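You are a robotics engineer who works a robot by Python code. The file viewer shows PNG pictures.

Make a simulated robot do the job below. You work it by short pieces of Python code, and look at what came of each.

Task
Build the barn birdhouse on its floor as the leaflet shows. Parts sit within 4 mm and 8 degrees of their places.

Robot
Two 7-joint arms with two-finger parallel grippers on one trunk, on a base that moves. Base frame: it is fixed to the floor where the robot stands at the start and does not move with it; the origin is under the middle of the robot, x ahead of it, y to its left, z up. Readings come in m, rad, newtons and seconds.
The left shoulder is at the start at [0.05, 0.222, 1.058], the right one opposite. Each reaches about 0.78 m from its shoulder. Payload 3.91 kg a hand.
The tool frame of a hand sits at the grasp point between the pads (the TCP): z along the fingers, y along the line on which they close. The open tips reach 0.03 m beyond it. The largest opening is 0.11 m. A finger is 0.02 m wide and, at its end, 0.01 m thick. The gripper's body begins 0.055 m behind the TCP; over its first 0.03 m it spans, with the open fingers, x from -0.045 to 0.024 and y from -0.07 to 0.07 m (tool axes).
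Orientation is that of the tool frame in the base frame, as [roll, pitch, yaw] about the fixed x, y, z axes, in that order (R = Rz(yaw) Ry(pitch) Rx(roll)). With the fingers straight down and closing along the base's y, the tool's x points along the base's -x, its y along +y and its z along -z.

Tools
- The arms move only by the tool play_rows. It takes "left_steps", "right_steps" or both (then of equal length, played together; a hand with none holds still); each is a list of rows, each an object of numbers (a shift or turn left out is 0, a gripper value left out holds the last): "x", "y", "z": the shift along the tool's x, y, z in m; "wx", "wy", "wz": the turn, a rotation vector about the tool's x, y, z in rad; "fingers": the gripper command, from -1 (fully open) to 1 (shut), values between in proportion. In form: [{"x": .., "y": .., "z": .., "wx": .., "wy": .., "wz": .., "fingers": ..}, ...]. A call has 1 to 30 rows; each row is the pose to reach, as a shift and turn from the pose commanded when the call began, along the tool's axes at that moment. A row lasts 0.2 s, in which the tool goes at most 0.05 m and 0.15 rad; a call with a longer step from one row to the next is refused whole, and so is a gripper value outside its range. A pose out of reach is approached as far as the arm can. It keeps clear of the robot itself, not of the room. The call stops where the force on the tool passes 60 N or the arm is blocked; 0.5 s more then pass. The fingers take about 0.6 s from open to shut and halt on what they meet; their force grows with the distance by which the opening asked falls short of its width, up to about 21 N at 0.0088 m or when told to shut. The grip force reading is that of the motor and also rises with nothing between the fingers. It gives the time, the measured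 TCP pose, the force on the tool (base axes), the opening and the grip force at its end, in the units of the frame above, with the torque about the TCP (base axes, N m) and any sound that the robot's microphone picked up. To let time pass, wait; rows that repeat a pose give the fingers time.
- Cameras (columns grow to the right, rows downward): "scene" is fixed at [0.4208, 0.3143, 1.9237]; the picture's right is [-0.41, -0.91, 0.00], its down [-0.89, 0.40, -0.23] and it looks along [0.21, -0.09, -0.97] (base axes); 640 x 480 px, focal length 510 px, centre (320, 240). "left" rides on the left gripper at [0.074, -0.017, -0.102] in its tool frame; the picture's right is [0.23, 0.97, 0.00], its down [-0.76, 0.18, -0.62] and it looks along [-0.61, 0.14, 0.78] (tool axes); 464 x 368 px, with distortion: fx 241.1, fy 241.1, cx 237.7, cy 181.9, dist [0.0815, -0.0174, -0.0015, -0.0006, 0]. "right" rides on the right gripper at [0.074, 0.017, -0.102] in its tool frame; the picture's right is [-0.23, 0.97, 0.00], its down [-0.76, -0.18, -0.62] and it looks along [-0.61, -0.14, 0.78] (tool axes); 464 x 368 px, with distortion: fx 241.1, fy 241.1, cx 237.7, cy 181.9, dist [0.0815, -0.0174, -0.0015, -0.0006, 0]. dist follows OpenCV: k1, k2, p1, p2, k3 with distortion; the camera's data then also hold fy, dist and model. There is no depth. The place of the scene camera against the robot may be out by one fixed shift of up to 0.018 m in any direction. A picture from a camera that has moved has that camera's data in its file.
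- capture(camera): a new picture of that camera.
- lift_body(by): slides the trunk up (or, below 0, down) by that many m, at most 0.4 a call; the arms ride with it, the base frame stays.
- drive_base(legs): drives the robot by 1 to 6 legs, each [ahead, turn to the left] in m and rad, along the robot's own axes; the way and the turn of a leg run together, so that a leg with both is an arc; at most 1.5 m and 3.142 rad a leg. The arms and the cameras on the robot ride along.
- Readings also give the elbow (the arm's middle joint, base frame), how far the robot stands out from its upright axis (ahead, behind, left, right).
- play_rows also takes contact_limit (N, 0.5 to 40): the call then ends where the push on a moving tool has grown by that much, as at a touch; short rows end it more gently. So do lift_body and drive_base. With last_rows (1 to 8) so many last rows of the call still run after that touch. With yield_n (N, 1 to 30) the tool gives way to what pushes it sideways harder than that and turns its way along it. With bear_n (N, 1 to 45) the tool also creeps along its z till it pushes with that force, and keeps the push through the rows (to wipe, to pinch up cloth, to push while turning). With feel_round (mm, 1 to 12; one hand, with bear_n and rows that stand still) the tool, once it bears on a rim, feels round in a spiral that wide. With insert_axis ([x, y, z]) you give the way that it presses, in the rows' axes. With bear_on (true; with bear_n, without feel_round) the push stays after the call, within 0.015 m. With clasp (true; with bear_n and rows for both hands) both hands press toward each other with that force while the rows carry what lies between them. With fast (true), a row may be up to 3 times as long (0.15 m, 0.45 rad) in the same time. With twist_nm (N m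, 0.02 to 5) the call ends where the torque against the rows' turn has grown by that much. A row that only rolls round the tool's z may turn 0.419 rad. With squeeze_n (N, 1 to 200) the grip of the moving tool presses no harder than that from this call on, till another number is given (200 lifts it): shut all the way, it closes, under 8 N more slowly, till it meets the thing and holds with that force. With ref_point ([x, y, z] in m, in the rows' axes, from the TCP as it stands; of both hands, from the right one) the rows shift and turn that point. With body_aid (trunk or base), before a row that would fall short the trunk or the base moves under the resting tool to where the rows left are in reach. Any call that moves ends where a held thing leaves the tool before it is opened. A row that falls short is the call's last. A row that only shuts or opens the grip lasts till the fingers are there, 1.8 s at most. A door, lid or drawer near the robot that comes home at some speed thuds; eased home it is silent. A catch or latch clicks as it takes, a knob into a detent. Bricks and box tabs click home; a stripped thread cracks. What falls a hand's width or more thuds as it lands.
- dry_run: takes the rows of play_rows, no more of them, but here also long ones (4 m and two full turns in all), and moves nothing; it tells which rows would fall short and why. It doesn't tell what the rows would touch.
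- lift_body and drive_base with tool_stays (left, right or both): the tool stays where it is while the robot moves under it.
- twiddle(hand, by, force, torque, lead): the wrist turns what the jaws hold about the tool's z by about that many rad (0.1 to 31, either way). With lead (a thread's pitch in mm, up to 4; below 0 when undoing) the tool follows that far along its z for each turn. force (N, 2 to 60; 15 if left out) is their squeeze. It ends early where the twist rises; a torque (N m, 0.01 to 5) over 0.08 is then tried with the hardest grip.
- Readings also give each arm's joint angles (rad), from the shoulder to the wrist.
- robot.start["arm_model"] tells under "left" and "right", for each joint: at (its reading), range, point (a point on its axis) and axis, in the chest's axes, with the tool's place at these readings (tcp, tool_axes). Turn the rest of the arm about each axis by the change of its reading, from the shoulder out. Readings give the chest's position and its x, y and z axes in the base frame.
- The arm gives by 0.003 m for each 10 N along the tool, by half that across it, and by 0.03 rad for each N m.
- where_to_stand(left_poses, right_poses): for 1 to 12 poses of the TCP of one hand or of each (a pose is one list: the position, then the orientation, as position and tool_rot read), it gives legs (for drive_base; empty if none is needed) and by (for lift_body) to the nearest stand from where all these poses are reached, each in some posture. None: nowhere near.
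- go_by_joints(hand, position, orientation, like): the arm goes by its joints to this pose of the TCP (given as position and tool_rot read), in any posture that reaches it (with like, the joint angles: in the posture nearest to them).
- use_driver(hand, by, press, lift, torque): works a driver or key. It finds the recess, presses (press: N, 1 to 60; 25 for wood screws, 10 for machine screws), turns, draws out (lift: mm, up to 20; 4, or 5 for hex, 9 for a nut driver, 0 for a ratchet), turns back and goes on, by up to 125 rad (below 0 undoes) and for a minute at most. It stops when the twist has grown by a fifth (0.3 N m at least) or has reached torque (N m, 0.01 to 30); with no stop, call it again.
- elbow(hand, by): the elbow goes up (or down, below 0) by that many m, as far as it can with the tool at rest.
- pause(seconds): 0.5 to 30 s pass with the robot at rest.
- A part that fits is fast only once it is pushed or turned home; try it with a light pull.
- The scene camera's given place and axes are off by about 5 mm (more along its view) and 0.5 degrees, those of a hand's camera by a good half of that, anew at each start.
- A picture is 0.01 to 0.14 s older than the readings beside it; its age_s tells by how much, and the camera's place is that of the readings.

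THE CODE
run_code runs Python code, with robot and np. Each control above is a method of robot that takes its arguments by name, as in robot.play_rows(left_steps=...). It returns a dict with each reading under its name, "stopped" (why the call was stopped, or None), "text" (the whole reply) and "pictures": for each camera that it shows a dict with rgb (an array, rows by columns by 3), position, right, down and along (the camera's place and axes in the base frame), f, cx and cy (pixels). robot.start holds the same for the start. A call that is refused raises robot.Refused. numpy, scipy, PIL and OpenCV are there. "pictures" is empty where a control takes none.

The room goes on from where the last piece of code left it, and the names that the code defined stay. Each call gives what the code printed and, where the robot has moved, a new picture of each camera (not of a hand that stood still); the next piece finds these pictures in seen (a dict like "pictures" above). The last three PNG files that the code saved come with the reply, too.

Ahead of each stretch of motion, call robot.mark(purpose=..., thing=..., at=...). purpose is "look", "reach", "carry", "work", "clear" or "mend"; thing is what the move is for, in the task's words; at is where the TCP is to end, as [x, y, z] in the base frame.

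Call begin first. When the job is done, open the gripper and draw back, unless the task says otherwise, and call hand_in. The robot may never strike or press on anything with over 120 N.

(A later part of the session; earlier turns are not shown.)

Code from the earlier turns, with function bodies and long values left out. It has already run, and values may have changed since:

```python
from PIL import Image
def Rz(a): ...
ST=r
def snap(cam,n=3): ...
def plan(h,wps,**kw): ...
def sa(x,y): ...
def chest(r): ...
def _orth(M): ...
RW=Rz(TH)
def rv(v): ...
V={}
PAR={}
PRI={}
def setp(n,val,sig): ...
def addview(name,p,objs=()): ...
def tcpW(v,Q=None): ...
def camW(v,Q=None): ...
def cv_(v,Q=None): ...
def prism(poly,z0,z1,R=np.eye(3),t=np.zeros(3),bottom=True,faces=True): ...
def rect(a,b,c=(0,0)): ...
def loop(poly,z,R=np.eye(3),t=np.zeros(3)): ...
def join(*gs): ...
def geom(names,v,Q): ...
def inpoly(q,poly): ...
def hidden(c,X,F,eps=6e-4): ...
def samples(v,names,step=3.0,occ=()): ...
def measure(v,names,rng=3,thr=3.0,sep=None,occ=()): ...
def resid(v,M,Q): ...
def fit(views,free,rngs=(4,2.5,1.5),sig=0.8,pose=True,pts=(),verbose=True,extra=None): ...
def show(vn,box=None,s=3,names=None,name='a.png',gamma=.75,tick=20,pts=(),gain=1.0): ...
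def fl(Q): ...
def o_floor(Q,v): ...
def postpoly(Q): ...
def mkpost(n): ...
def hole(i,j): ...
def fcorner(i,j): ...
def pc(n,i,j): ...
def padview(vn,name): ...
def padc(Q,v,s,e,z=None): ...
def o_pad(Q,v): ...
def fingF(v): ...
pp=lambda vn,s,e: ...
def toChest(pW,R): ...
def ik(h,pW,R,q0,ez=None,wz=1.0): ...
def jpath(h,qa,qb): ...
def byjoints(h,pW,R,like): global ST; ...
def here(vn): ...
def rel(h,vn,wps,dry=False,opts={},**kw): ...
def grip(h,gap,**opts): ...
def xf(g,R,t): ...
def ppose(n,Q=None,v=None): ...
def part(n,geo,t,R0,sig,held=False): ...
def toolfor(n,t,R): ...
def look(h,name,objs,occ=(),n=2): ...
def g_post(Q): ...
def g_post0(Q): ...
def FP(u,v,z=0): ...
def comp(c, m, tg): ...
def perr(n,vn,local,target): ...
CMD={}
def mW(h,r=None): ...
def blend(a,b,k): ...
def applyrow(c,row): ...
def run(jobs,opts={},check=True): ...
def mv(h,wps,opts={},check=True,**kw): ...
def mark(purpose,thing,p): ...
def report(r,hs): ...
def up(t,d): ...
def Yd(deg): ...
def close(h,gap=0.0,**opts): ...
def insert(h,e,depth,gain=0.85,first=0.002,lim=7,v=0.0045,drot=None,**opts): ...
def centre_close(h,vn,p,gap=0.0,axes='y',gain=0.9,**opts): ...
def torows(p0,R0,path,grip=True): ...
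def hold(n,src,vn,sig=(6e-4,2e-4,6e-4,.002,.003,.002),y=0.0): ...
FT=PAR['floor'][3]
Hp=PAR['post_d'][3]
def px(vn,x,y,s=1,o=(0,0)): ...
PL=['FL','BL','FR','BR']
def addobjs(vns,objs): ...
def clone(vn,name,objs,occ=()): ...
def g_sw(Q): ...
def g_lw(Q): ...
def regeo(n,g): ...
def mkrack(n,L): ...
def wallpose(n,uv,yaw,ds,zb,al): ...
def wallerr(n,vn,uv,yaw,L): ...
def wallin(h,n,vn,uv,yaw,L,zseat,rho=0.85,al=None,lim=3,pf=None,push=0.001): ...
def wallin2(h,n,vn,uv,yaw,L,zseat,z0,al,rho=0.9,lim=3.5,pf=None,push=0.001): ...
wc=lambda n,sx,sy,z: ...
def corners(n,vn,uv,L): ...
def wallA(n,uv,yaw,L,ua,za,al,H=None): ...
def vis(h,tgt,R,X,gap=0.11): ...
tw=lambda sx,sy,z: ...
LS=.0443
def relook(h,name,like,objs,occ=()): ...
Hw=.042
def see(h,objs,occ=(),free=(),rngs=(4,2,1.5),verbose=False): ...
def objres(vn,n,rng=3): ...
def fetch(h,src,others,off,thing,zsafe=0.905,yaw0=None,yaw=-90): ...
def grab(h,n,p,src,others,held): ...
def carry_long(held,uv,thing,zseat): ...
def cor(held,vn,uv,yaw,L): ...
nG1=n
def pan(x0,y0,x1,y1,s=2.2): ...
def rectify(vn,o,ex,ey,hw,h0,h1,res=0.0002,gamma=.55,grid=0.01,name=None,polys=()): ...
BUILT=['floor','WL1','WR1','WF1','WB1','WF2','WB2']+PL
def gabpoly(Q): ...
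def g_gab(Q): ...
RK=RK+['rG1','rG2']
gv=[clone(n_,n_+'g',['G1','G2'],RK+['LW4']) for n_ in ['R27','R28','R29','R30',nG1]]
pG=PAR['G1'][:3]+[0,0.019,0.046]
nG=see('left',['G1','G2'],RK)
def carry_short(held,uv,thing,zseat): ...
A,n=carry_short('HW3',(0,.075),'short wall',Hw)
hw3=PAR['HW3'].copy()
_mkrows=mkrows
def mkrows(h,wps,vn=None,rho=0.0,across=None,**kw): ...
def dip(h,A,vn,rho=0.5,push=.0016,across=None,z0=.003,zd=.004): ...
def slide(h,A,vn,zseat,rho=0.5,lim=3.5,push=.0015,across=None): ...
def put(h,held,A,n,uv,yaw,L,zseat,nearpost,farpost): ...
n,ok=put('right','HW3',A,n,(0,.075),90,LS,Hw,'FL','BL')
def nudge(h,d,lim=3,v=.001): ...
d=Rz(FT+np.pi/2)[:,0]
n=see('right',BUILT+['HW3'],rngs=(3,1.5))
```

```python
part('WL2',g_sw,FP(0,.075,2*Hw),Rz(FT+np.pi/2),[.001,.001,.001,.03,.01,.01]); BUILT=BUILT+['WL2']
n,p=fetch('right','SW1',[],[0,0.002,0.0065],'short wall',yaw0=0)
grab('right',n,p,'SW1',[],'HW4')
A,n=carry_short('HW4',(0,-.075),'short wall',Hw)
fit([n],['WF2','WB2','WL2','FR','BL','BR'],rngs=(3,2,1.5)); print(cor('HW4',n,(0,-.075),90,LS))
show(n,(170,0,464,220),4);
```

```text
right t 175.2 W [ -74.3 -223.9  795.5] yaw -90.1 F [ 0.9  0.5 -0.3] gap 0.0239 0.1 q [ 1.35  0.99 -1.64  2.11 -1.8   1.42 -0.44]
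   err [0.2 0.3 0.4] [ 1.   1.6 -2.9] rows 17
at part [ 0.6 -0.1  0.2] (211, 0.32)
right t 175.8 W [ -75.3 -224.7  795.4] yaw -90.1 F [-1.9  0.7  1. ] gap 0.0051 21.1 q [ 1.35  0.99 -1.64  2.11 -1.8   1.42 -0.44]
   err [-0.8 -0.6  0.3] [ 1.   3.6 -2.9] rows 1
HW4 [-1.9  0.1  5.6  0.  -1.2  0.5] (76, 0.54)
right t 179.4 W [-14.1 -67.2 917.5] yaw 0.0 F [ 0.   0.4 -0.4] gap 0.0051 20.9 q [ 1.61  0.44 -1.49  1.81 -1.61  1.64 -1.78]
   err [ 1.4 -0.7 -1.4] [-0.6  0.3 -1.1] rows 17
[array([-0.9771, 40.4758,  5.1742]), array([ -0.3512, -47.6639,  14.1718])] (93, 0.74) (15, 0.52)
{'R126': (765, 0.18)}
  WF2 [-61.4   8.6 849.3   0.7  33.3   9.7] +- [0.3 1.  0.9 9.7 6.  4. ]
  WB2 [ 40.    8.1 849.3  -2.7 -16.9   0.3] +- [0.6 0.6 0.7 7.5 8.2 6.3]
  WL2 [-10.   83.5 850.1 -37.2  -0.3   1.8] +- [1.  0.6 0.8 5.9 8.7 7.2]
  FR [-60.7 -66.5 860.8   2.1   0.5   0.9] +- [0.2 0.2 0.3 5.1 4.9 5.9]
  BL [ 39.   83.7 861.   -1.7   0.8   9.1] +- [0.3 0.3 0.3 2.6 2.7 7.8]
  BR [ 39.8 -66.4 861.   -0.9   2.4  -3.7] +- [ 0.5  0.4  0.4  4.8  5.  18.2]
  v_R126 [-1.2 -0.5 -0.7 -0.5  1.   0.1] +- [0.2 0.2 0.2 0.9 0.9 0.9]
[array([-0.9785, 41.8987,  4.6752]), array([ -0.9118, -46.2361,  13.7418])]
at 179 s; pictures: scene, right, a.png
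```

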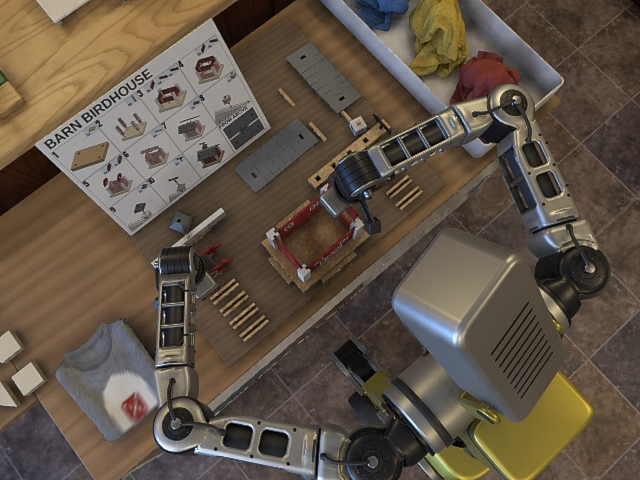

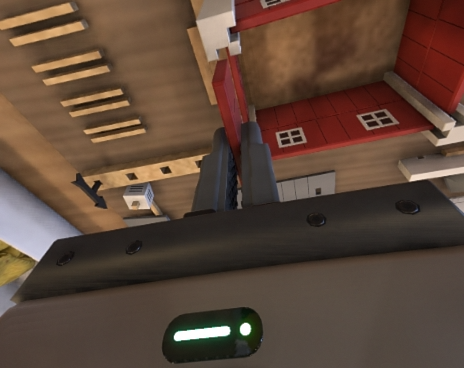

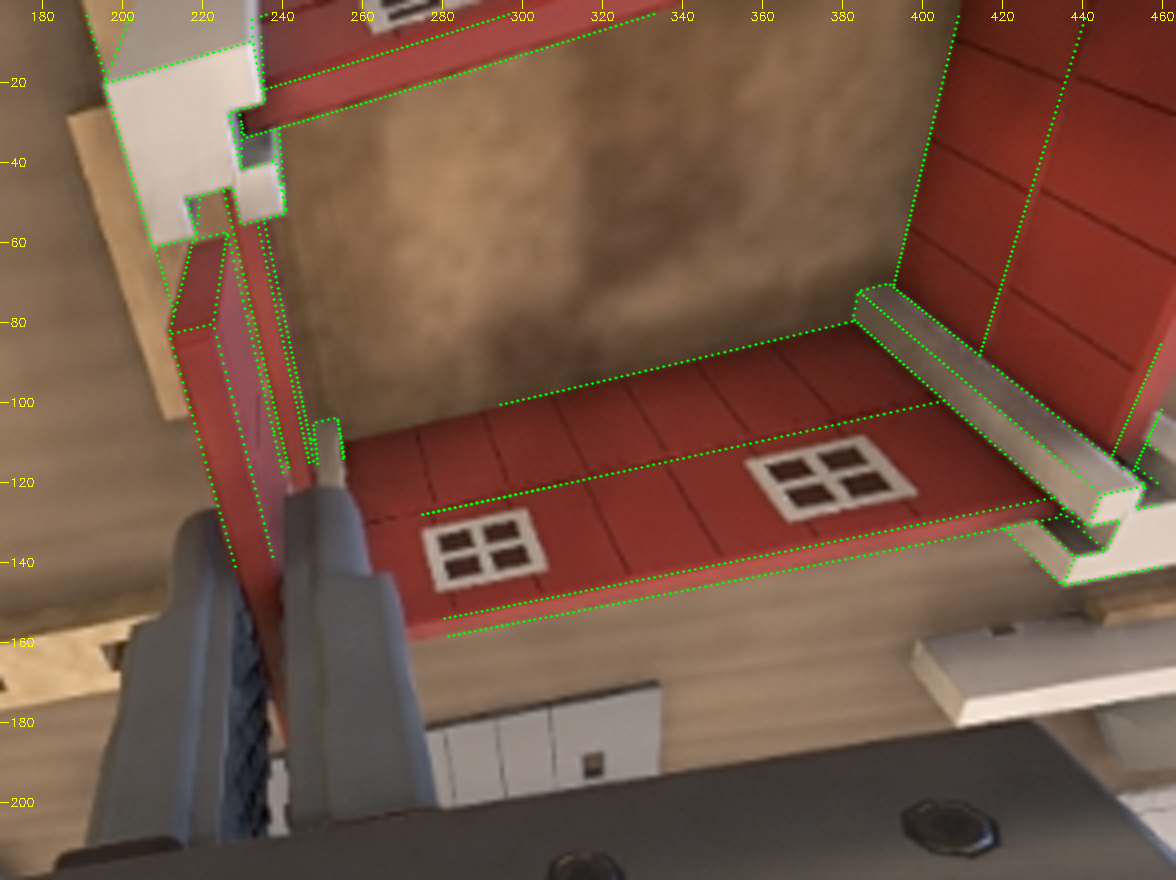

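```python
def put(h,held,A,n,uv,yaw,L,zseat,nearpost,farpost,push=.0022):
    d=Rz(FT+np.radians(yaw))[:,0]; off=lambda k:(PAR[k][:3]-PRI[k][:3])@d
    a,b=cor(held,n,uv,yaw,L)
    r=dip(h,A,n,across=(d,a[0]/1000-off(nearpost)),push=push,rho=.7)
    n=see(h,BUILT+[held],free=[nearpost,'WF2'],rngs=(3,2,1.5)); a,b=cor(held,n,uv,yaw,L); res=objres(n,held); print('dip',a.round(1),b.round(1),res,(PAR[nearpost]-PRI[nearpost])[:3]*1000)
    e=b[0]/1000-off(farpost)*.5
    if r['stopped'] or abs(e)>.0016 or not(0.8<b[1]+L*1000<4.3) or not(-7.5<a[2]<-2) or b[2]<2 or res[1]>0.9:
        print('CHECK'); return n,False
    r=slide(h,A,n,zseat,across=(d,e),rho=.8)
    n=see(h,BUILT+[held],free=[nearpost],rngs=(3,1.5)); a,b=cor(held,n,uv,yaw,L); print('end',a.round(1),b.round(1),objres(n,held),'seat',-Hp*1000+zseat*1000)
    return n,abs(a[2]+Hp*1000-zseat*1000)<2.5
n,ok=put('right','HW4',A,n,(0,-.075),90,LS,Hw,'FR','BR'); print(ok)
```

```text
right t 180.9 W [-18.1 -66.2 909.6] yaw -0.1 F [ 0.2 -0.5  1.1] gap 0.0051 20.3 q [ 1.6   0.44 -1.5   1.83 -1.62  1.62 -1.76]
   err [1.8 0.  0.3] [-0.9  1.8 -2.6] rows 6
dip [ 0.4 46.6 -4.5] [  0.3 -41.6   4.6] (90, 0.54) [-1.7231  0.0997 -0.1901]
right t 185.0 W [-10.1 -65.3 858.2] yaw 0.2 F [-0.5 -0.2  0.9] gap 0.0051 20.9 q [ 1.5   0.42 -1.55  1.72 -1.64  1.57 -1.84]
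  !! ["stopped in row 15 (right hand): the force on the tool changed by as much as was asked; the commanded pose now lies on the row's line, as far along as the tool got"]
   err [ 2.1  0.9 -0. ] [-0.5 -1.5  0.5] rows 15
end [  1.1  42.9 -52.5] [  1.6 -45.7 -52.4] (58, 0.75) seat -52.816508177251606
True
at 185 s; pictures: scene, right
```

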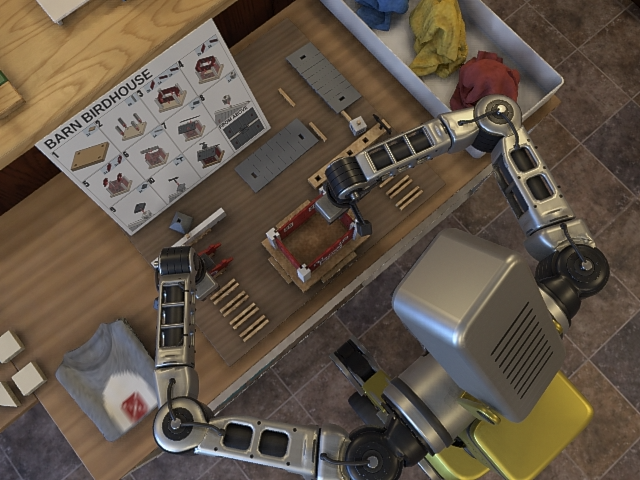

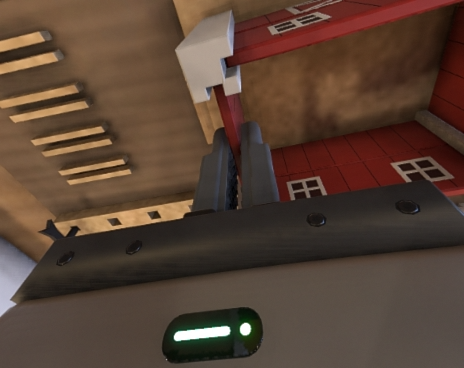

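```python
part('WR2',g_sw,FP(0,-.075,2*Hw),Rz(FT+np.pi/2),[.001,.001,.001,.03,.01,.01]); BUILT=BUILT+['WR2']
c=CMD['right'][0]; pk=np.array([0.11,-0.30,0.955]); mark('clear','short wall',pk)
mv('right',[(np.array([c[0],c[1],0.915]),Yd(0)),(pk,Yd(0),0.11)],pre=[(None,None,0.024)],rad=0.03,v=[0.035,0.045])
nP=see('right',['floor','BR','FR'],rngs=(3,1.5))
setp('gab',[.0443,.012,.062,np.radians(35),.0075,.041,.0295,.007,.0055,.0115],[.0003,.002,.001,.02,.001,.002,.002,.001,.001,.002])
part('G1',g_gab,[.0792,.2435,.7482],Rz(FT),[.002,.002,.001,.003,.02,.01]); part('G2',g_gab,[.1244,.2435,.7482],Rz(FT),[.002,.002,.001,.003,.02,.01])
gp=lambda g,sx,i:(lambda Q:(lambda R,t:t+R@np.array([sx*.0025,*gabpoly(Q)[i]]))(*ppose(g,Q)))
P_=lambda vn,f,x,y,s,o,sg=.6:(vn,f,o[0]+(x+.5)/s-.5,o[1]+(y+.5)/s-.5,sg)
gpts=[P_(nG,gp('G1',-1,2),197,267,4,(200,0)),P_(nG,gp('G2',-1,2),531,349,4,(200,0)),P_(nG,gp('G2',1,2),566,357,4,(200,0)),
P_(nG,gp('G2',1,4),582,530,4,(200,0)),P_(nG,gp('G2',1,7),467,870,4,(200,0)),P_(nG,gp('G2',-1,7),427,868,4,(200,0)),P_(nG,gp('G2',-1,0),451,436,4,(200,0)),P_(nG,gp('G2',-1,3),500,527,4,(200,0)),
P_('R27g',gp('G1',-1,2),1218,100,7,(280,85)),P_('R27g',gp('G2',-1,2),1120,349,7,(280,85)),P_('R27g',gp('G1',-1,15),367,283,7,(280,85)),P_('R27g',gp('G2',-1,15),358,492,7,(280,85)),
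P_('R27g',gp('G2',-1,17),442,438,7,(280,85)),P_('R27g',gp('G1',-1,17),459,226,7,(280,85)),P_('R27g',gp('G1',-1,0),1033,100,7,(280,85)),P_('R27g',gp('G1',-1,1),1083,128,7,(280,85)),
P_(nG1+'g',gp('G1',-1,2),473,253,4,(230,0)),P_(nG1+'g',gp('G2',-1,2),801,331,4,(230,0)),P_(nG1+'g',gp('G2',-1,0),657,432,4,(230,0)),P_(nG1+'g',gp('G2',-1,7),681,853,4,(230,0))]
fit(gv+[nG],['gab','G1','G2'],rngs=(0,),pts=gpts,verbose=False)
fit(gv+[nG],['gab','G1','G2'],rngs=(2,1.5),pts=gpts)
show(nG,(200,50,400,230),4,gamma=.6); show('R27g',(320,85,464,180),6,name='b.png'); show(nP,(100,0,464,240),3.5,name='c.png');
```

```text
right t 187.7 W [ 111.3 -298.6  955. ] yaw 0.4 F [-0.5  0.  -0.4] gap 0.1101 0.1 q [ 1.65  0.71 -1.44  1.2  -1.58  1.76 -2.66]
   err [1.3 1.4 0. ] [-1.6  1.   6.4] rows 10
{'R27g': (208, 0.28), 'R28g': (221, 0.3), 'R29g': (158, 0.32), 'R30g': (121, 0.39), 'L111g': (281, 0.43), 'L116': (198, 0.65)}
  gab [ 44.2  12.6  62.3 636.9   6.5  42.   31.3   7.6   6.4  11.5] +- [0.1 0.2 0.1 2.3 0.1 0.2 0.1 0.1 0.1 0.1]
  G1 [ 79.4 243.2 747.6  -2.1   5.4   0.7] +- [0.2 0.1 0.3 1.8 2.3 1.2]
  G2 [124.6 243.3 746.9  -0.3  13.9   2.8] +- [0.2 0.2 0.3 1.8 2.9 1.6]
  v_L116 [ 0.3  0.2 -1.2  0.3 -0.2  0.3] +- [0.2 0.2 0.2 1.  0.9 0.9]
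at 188 s; pictures: scene, right, a.png, b.png, c.png
```

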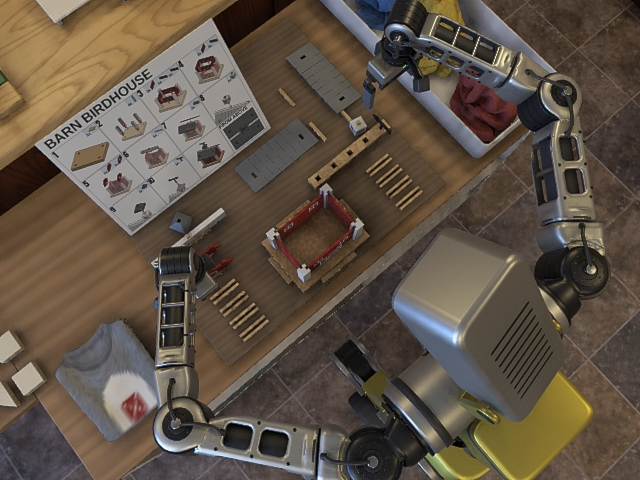

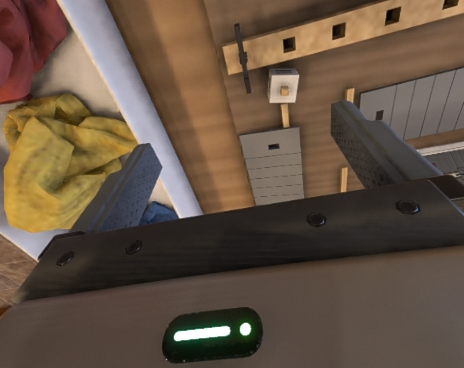

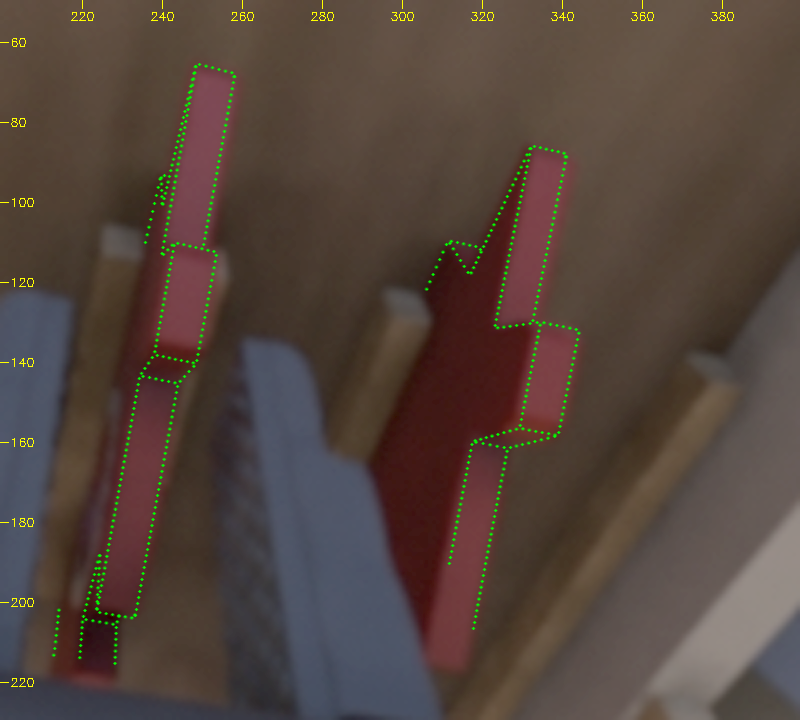

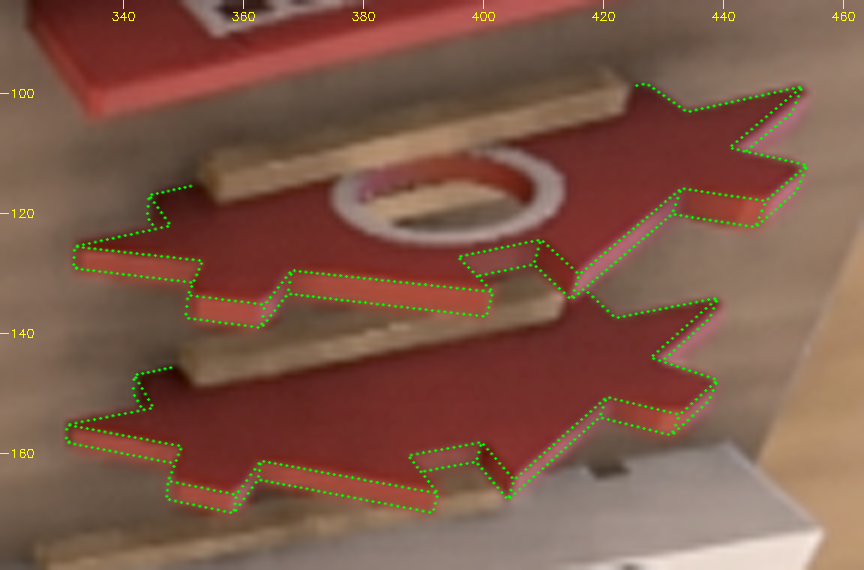

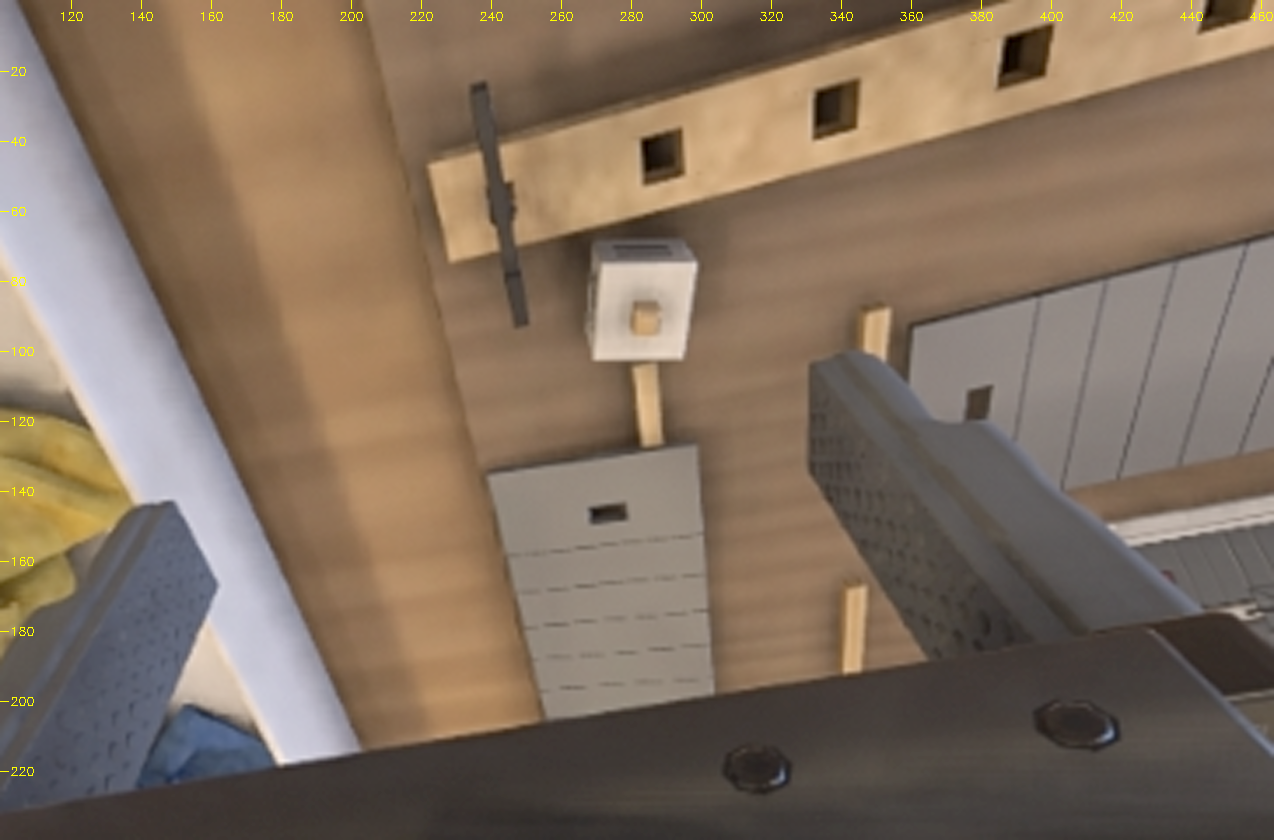

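```python
LG=.0443
def grabG(src,others,held,n,p):
    centre_close('left',n,p); assert 0.0035<ST['left_finger_gap']<0.008
    n=see('left',others+[src],RK,rngs=(3,1.5))
    hold(held,src,n); V[n]['objs']=others+[held]; fit([n],[held],rngs=(2.5,1.5),verbose=False,pose=False); print(held,(PAR[held]*1000).round(1),objres(n,held)); return n
def corG(held,vn,uv):
    R_,t_=ppose(held,PAR,V[vn]); Rr=Rz(FT+np.pi/2)
    return [(Rr.T@(t_+R_@np.array([0,s*LG,0])-FP(*uv,Hp))*1000).round(1) for s in(1,-1)]
def carryG(held,uv,thing):
    A=lambda ua,za,al:wallA(held,uv,90,LG,ua,za,al*5.5/6,H=1e-9)
    t,R=A(.0015,.006,6); c=CMD['left'][0]; mark('carry',thing,A(0,-.011,0)[0])
    mv('left',[(up(c,0.05),Yd(-90)),(np.array([c[0]-0.02,c[1]-0.03,t[2]+0.025]),Yd(-68)),(up(t,0.025),R),(t,R)],rad=0.025,v=[0.03,0.04,0.045,0.01])
    n=see('left',BUILT+[held]); print(corG(held,n,uv),objres(n,held),objres(n,'floor')); return A,n
mark('reach','gable with hole',pG)
grabG('G1',['G2'],'HG1',nG,PAR['G1'][:3])
A,n=carryG('HG1',(0,-.075),'gable with hole')
fit([n],['WF2','WB2','WL2','FR','BL','BR','FL'],rngs=(3,2,1.5)); print(corG('HG1',n,(0,-.075)))
show(n,(180,0,464,230),4,gamma=.6);
```

```text
left t 188.3 W [ 79.6 263.4 792.7] yaw -90.1 F [ 0.4  0.6 -0.1] gap 0.0056 20.8 q [ 1.48  0.8  -1.72  1.4   1.54 -1.35 -0.96]
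   err [0.6 1.5 0.1] [-1.  -1.6 -2.9] rows 2
HG1 [-19.1   0.1  44.8   0.3   0.1   0.8] (64, 1.11)
left t 192.1 W [-32.  -67.8 914.9] yaw -0.2 F [-0.7  0.1 -0.2] gap 0.0056 21.3 q [ 1.75  0.1  -1.66  1.61  1.65 -1.48  1.5 ]
   err [-0.2 -1.2  0.8] [-2.8 -2.7 -6.6] rows 17
[array([-0.4, 42.6,  5.4]), array([ -1.1, -45.6,  13.9])] (66, 0.45) (146, 0.26)
{'L131': (905, 0.29)}
  WF2 [-62.6   8.5 849.4  -2.5  -7.6  10.1] +- [0.3 1.  1.  9.5 3.8 3.5]
  WB2 [ 40.1   8.1 849.9  -4.7  37.5   1.4] +- [ 0.7  0.9  0.7  7.5 13.6  7.5]
  WL2 [-10.   83.  850.1 -42.3  -0.8   1.2] +- [1.  0.7 0.7 8.9 7.2 7.6]
  FR [-59.4 -66.1 861.4  -5.9  -0.1  -0.9] +- [0.2 0.2 0.4 2.5 2.1 8. ]
  BL [ 40.1  83.6 861.4   1.6  -2.9   7.7] +- [ 0.3  0.4  0.3  3.9  3.6 12.2]
  BR [ 40.2 -66.3 861.1   0.    0.    0. ] +- [ 0.7  0.7  0.4  6.   6.  20. ]
  FL [-61.3  83.7 861.1  -5.7  -7.6  19.6] +- [0.2 0.4 0.3 3.9 2.3 6.1]
  v_L131 [ 0.2 -0.2 -1.1  0.9  1.1 -1.2] +- [0.2 0.2 0.2 0.9 0.9 0.8]
[array([-1.6, 42.7,  6. ]), array([ -2.4, -45.5,  14.6])]
at 192 s; pictures: scene, left, a.png
```

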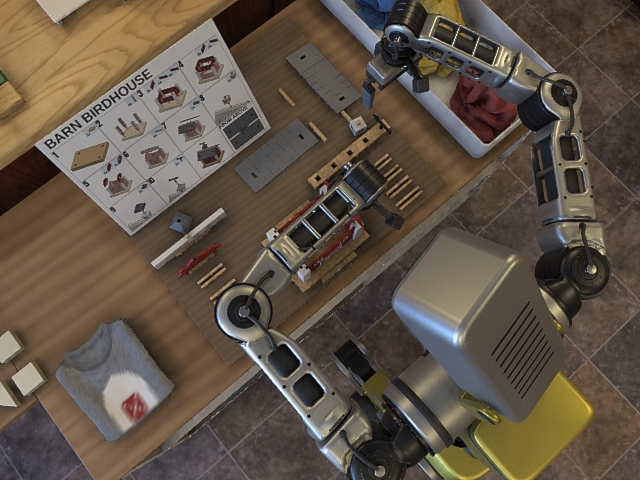

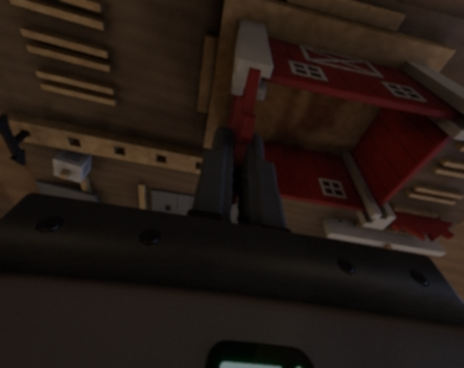

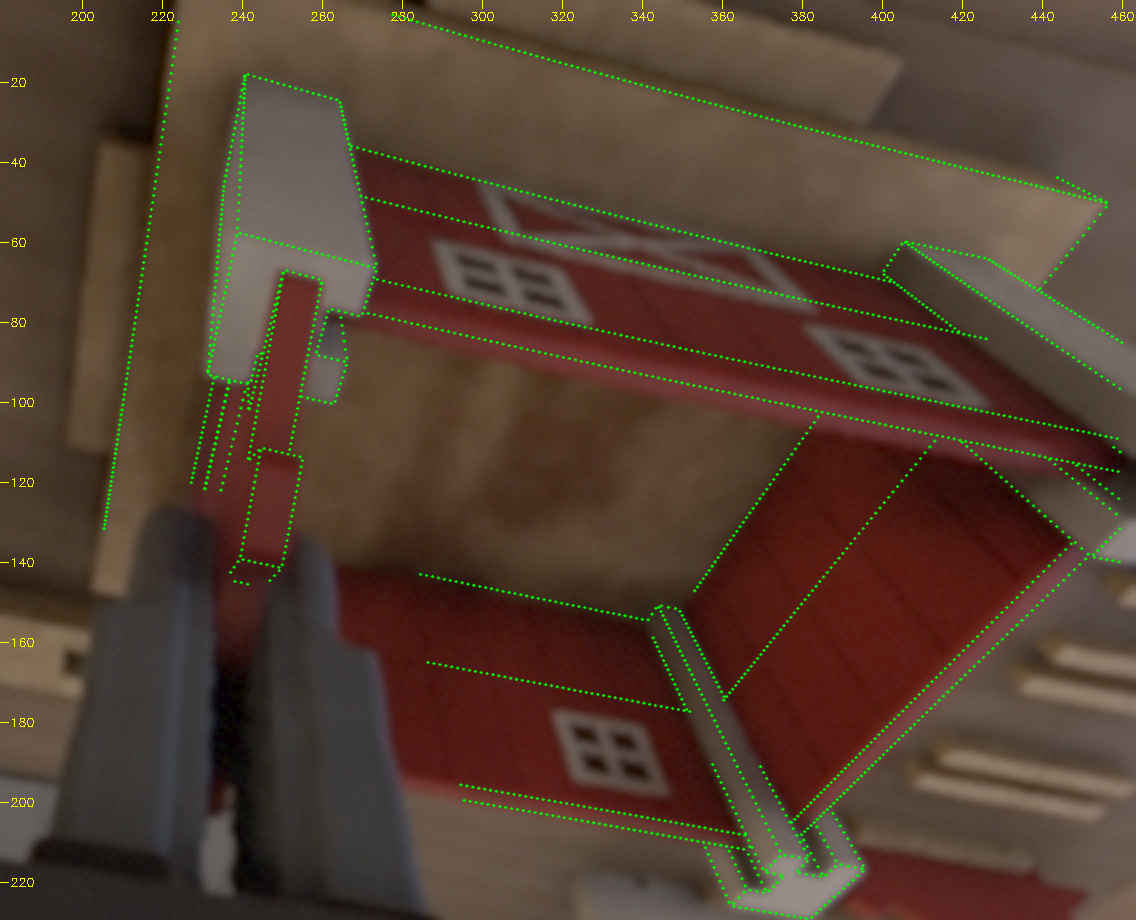

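```python
def reset(names):
    for k in names: PAR[k]=PRI[k].copy()
WALLS=['WL1','WR1','WF1','WB1','WF2','WB2','WL2','WR2']
reset(PL+WALLS); PAR['WF2'][0]+=0.0005; PAR['v_'+n][:]=0
fit([n],[],rngs=(3,1.5)); print(corG('HG1',n,(0,-.075)))
fit([n],['WF2','WB2','WL2','FR','BL','FL','HG1'],rngs=(2,1.5)); print(corG('HG1',n,(0,-.075)))
show(n,(195,0,335,150),7,gamma=.55,tick=10);
```

```text
{'L131': (961, 0.45)}
  v_L131 [ 0.5  0.  -1.   0.9  1.9 -1.3] +- [0.1 0.1 0.1 0.7 0.7 0.5]
[array([-1.4, 42.5,  6.2]), array([ -2.1, -45.7,  14.6])]
{'L131': (1051, 0.23)}
  WF2 [-59.9   8.3 849.7  -5.5  10.1   9.4] +- [0.3 0.8 0.7 8.4 3.2 3.3]
  WB2 [ 39.8   8.7 850.   -2.   16.7   2.1] +- [ 0.7  1.   0.7  7.8 14.   7.6]
  WL2 [-10.   83.3 849.9  14.3  -0.3   1.1] +- [ 1.   0.7  0.7 10.   7.4  7.5]
  FR [-59.4 -65.8 861.4  -4.1  -0.    3. ] +- [0.2 0.2 0.4 2.5 2.  7.4]
  BL [ 39.9  83.7 861.4   1.6  -3.2   6. ] +- [ 0.3  0.4  0.3  4.   3.8 11.9]
  FL [-61.4  83.7 861.1  -5.3  -8.5  15.5] +- [0.2 0.4 0.3 3.8 2.4 6. ]
  HG1 [-19.2   0.2  44.6   0.6   0.3   1.1] +- [0.2 0.1 0.5 1.8 2.7 1.8]
  v_L131 [ 0.2  0.2 -1.4  0.5  1.1 -1.4] +- [0.2 0.2 0.2 0.9 0.9 0.8]
[array([-1.2, 42.6,  6. ]), array([ -1.9, -45.6,  14.5])]
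at 192 s; pictures: a.png
```

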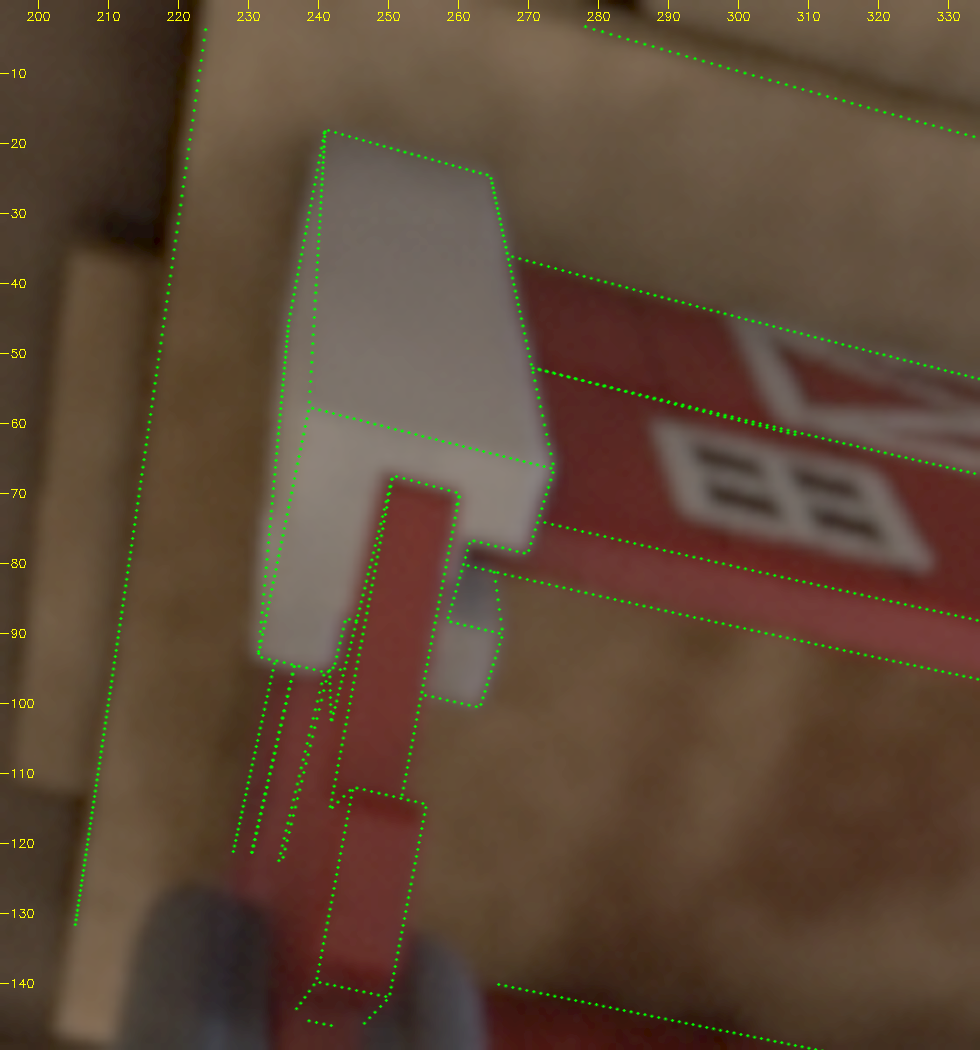

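```python
d=Rz(FT+np.pi/2)[:,0]
dip('left',A,n,across=(d,-0.002),push=.002,rho=.7,zd=.003)
n=see('left',BUILT+['HG1'],free=['FR','WF2','FL'],rngs=(3,2,1.5),verbose=True); print(corG('HG1',n,(0,-.075)),objres(n,'HG1'))
show(n,(205,40,295,150),6,gamma=.55,tick=10);
```

```text
left t 193.8 W [-34.6 -66.3 905. ] yaw 0.3 F [-0.6 -0.6 -0.4] gap 0.0056 21.2 q [ 1.74  0.1  -1.68  1.63  1.64 -1.47  1.53]
   err [ 0.9 -0.6  0.5] [-3.5 -3.8 -4. ] rows 6
{'L132': (1010, 0.26)}
  FR [-61.  -66.5 861.1  -5.1  -6.4  -1. ] +- [0.2 0.2 0.4 2.3 3.7 8.3]
  WF2 [-61.1   8.6 849.4  -3.2  -3.8   7.5] +- [0.4 1.  0.9 9.3 3.5 3.8]
  FL [-61.4  83.6 861.   -4.8  -8.9  16.5] +- [0.2 0.4 0.3 4.  2.4 6.1]
  v_L132 [-0.4 -1.2 -1.1  0.5  2.1 -1.7] +- [0.1 0.1 0.1 0.8 0.8 0.7]
[array([-0.8, 45.4, -3.6]), array([ -0.8, -42.8,   4.9])] (65, 0.27)
at 194 s; pictures: scene, left, a.png
```

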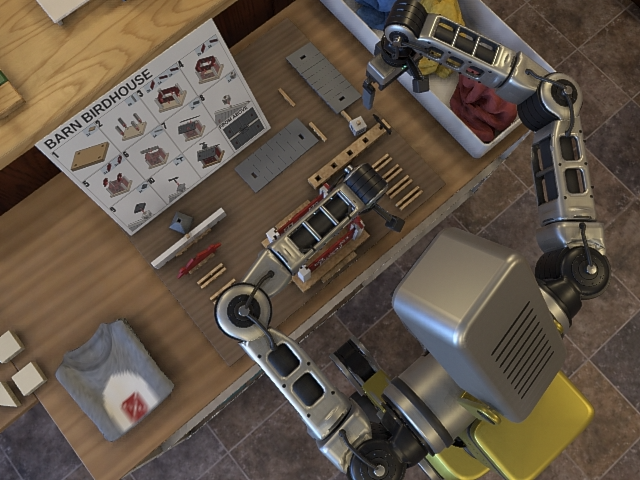

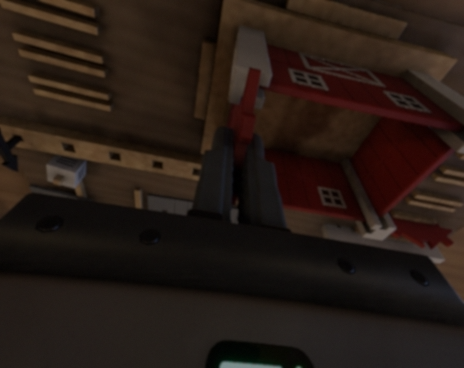

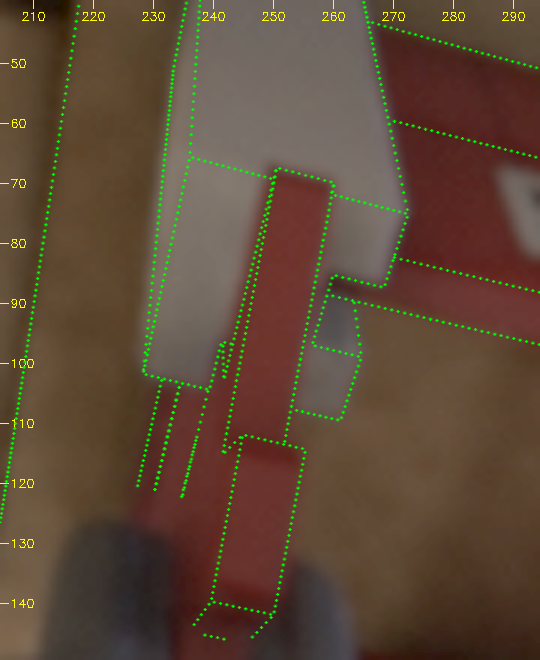

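```python
def slideG(A,n,e):
    w=[A(-.0015,-.0045,4),A(-.0015,-.006,0),A(0,-.008,0),A(0,-.0155,0)]
    return mv('left',w,vn=n,rho=.8,across=(d,e),rad=0,v=[.002,.002,.002,.0025],w=.02,ease=False,opts=dict(contact_limit=3.5))
slideG(A,n,-0.0008)
n=see('left',BUILT+['HG1'],free=['FR','WF2','FL'],rngs=(3,2,1.5),verbose=True); print(corG('HG1',n,(0,-.075)),objres(n,'HG1'))
show(n,(205,40,295,150),6,gamma=.55,tick=10);
```

```text
left t 196.2 W [-30.6 -66.8 897.1] yaw 0.3 F [0.5 0.4 0.6] gap 0.0056 20.7 q [ 1.7   0.09 -1.66  1.53  1.7  -1.5   1.44]
  !! ["stopped in row 9 (left hand): the force on the tool changed by as much as was asked; the commanded pose now lies on the row's line, as far along as the tool got"]
   err [-0.7 -1.4 -0.3] [-2.  -2.9 -2.7] rows 10
{'L133': (1045, 0.31)}
  FR [-59.9 -66.6 861.4   0.4  -7.   -4.6] +- [0.2 0.2 0.4 2.1 2.1 6.8]
  WF2 [-60.3   8.6 849.6  -1.2 -19.1   3.1] +- [0.3 1.  0.9 9.6 4.7 3.2]
  FL [-61.1  83.7 861.   -3.9  -8.4  13.2] +- [0.2 0.5 0.4 4.9 2.4 6.5]
  v_L133 [ 1.  -0.  -2.1 -0.1  1.1 -1.5] +- [0.1 0.1 0.1 0.8 0.8 0.7]
[array([ -0.6,  44.5, -10.9]), array([ -0.6, -44.1, -10.9])] (62, 0.23)
at 196 s; pictures: scene, left, a.png
```

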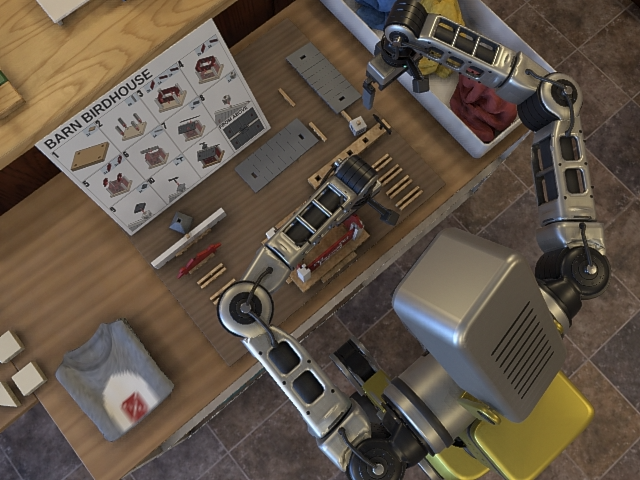

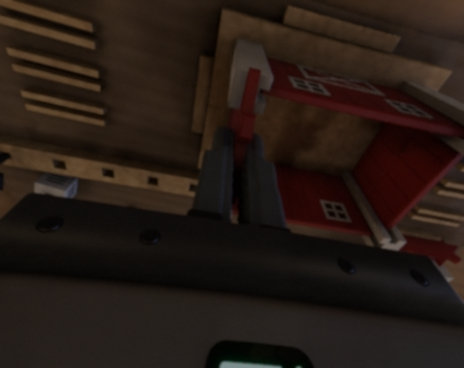

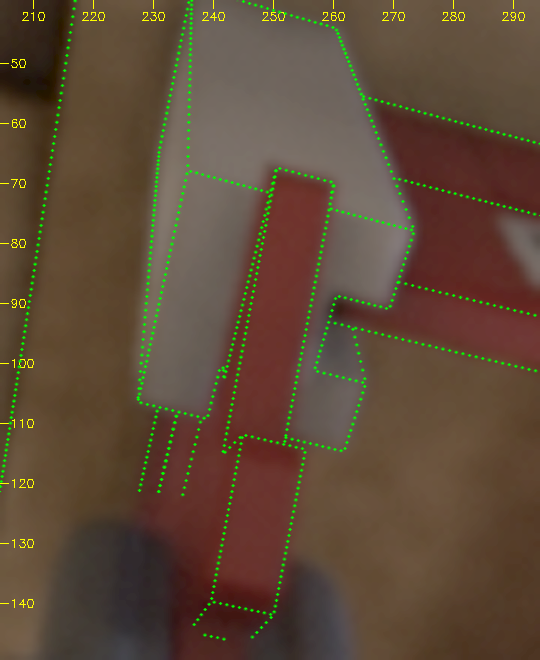

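```python
ZG=2*Hw
part('GR',g_gab,FP(0,-.075,ZG),Rz(FT+np.pi/2),[.001,.001,.001,.005,.06,.015]); BUILT=BUILT+['GR']
c=CMD['left']; pG=PAR['G2'][:3]+[0,0.019,0.046]; mark('reach','plain gable',pG)
mv('left',[(np.array([c[0][0],c[0][1],0.955]),Yd(0)),(np.array([pG[0]-0.02,pG[1]-0.04,0.94]),Yd(-72)),(up(pG,0.06),Yd(-90)),(pG,Yd(-90))],pre=[(None,None,0.024)],rad=0.015,v=[0.03,0.045,0.04,0.025])
nG=see('left',['G2'],RK); e=(here(nG)[0]-pG)*1000; print(e,objres(nG,'G2')); assert abs(e).max()<5
nG2=grabG('G2',[],'HG2',nG,PAR['G2'][:3])
A,n=carryG('HG2',(0,.075),'plain gable')
fit([n],['WF2','WB2','WR2','FR','BL','BR','FL','GR'],rngs=(3,2,1.5)); print(corG('HG2',n,(0,.075)))
show(n,(0,0,300,230),4,gamma=.6);
```

```text
left t 200.5 W [124.8 259.9 791.5] yaw -90.2 F [ 0.1 -0.1 -0.5] gap 0.0234 0.1 q [ 1.44  0.65 -1.66  1.11  1.55 -1.37 -1.1 ]
   err [ 0.3 -2.4 -1.4] [-3.  -3.6 -4.9] rows 18
[ 0.5462 -1.9127 -1.7939] (112, 0.79)
left t 201.0 W [124.9 259.7 791.5] yaw -90.2 F [-0.2  1.2 -0.9] gap 0.0053 21.2 q [ 1.44  0.65 -1.66  1.11  1.55 -1.37 -1.1 ]
   err [ 0.3 -2.6 -1.4] [-3.  -3.6 -4.9] rows 1
HG2 [-16.5   0.1  43.8   0.   -0.1   0.4] (56, 1.08)
left t 204.9 W [-28.7  84.7 914.1] yaw 0.1 F [-0.  -0.4  0.5] gap 0.0053 20.2 q [ 1.7   0.61 -1.61  1.96  1.59 -1.53  1.35]
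   err [0.7 1.2 0.8] [-4.6  1.4 -0.4] rows 17
[array([-0.2, 42.1,  6.1]), array([ -0.2, -46.1,  14.4])] (60, 0.34) (23, 0.25)
{'L136': (746, 0.27)}
  WF2 [-59.8   8.6 849.9  -1.6  48.    2.3] +- [0.3 1.  0.9 9.4 3.6 3.7]
  WB2 [ 41.4   8.7 851.5  -8.1  49.2   8.1] +- [ 0.7  1.   0.7  7.3 13.2  7.4]
  WR2 [ -9.8 -66.8 850.6   0.8   0.7   0.8] +- [ 1.   0.7  0.8 30.   9.6  9.4]
  FR [-60.  -66.5 861.1  -0.2   0.4   0.7] +- [ 0.4  0.6  0.4  6.   5.9 19.8]
  BL [ 40.   83.7 861.1   0.    0.    0. ] +- [ 0.7  0.7  0.4  6.   6.  20. ]
  BR [ 40.4 -64.2 860.6  -4.4   4.2  -4.3] +- [ 0.4  0.4  0.3  4.3  4.7 12.9]
  FL [-60.9  84.  861.2   1.8 -12.9   3.3] +- [0.2 0.2 0.4 3.2 2.  8.4]
  GR [ -9.  -66.3 851.1   0.2 -19.4   6.2] +- [ 0.7  0.6  0.7  5.  15.4 13.5]
  v_L136 [-0.2 -1.  -0.1  0.1  0.2 -0.8] +- [0.2 0.2 0.3 0.9 0.9 0.9]
[array([-0.2, 42.1,  6.9]), array([ -0.3, -46.1,  15.1])]
at 205 s; pictures: scene, left, a.png
```

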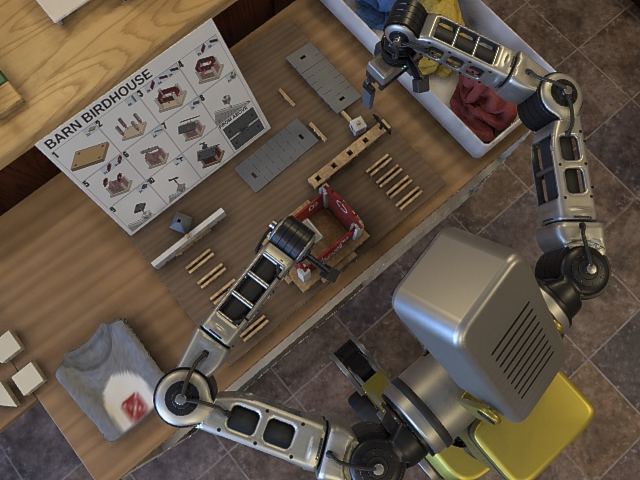

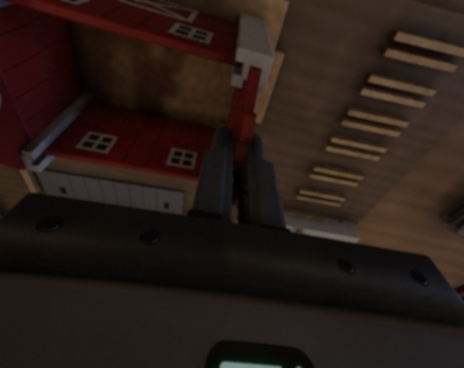

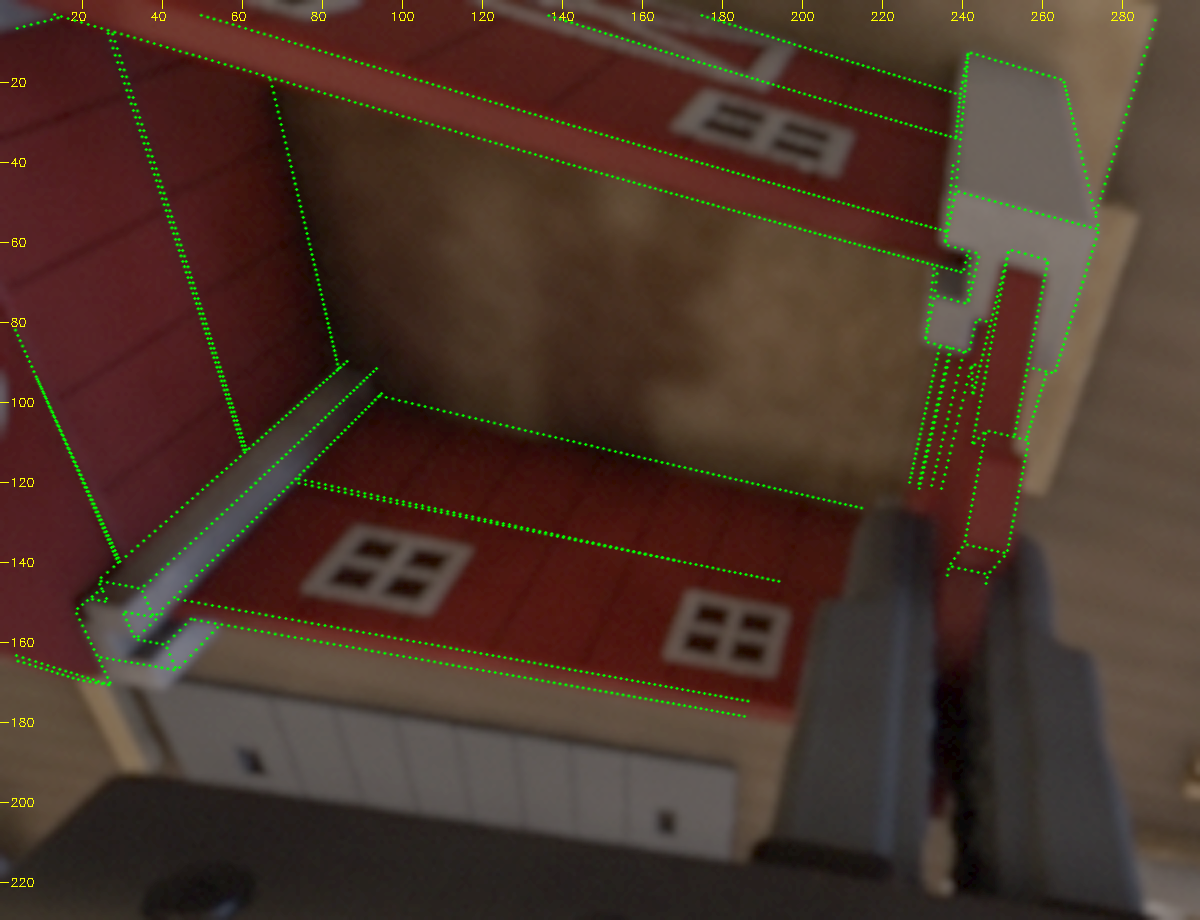

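```python
a=show(nG,(215,50,275,230),5,gamma=.55,tick=10,name=None); b=show(nG2,(215,50,275,230),5,gamma=.55,tick=10,name=None); c_=show(n,(215,50,275,230),5,gamma=.55,tick=10,name=None); d_=show('L131',(215,50,275,230),5,gamma=.55,tick=10,name=None)
Image.fromarray(np.concatenate([a,b,c_,d_],1)).save('a.png')
S4=snap('scene',4); addview('S4',S4,BUILT); reset(PL+WALLS+['GR'])
show('S4',(295,170,385,260),10,name='b.png',tick=10);
```

```text
at 205 s; pictures: a.png, b.png
```

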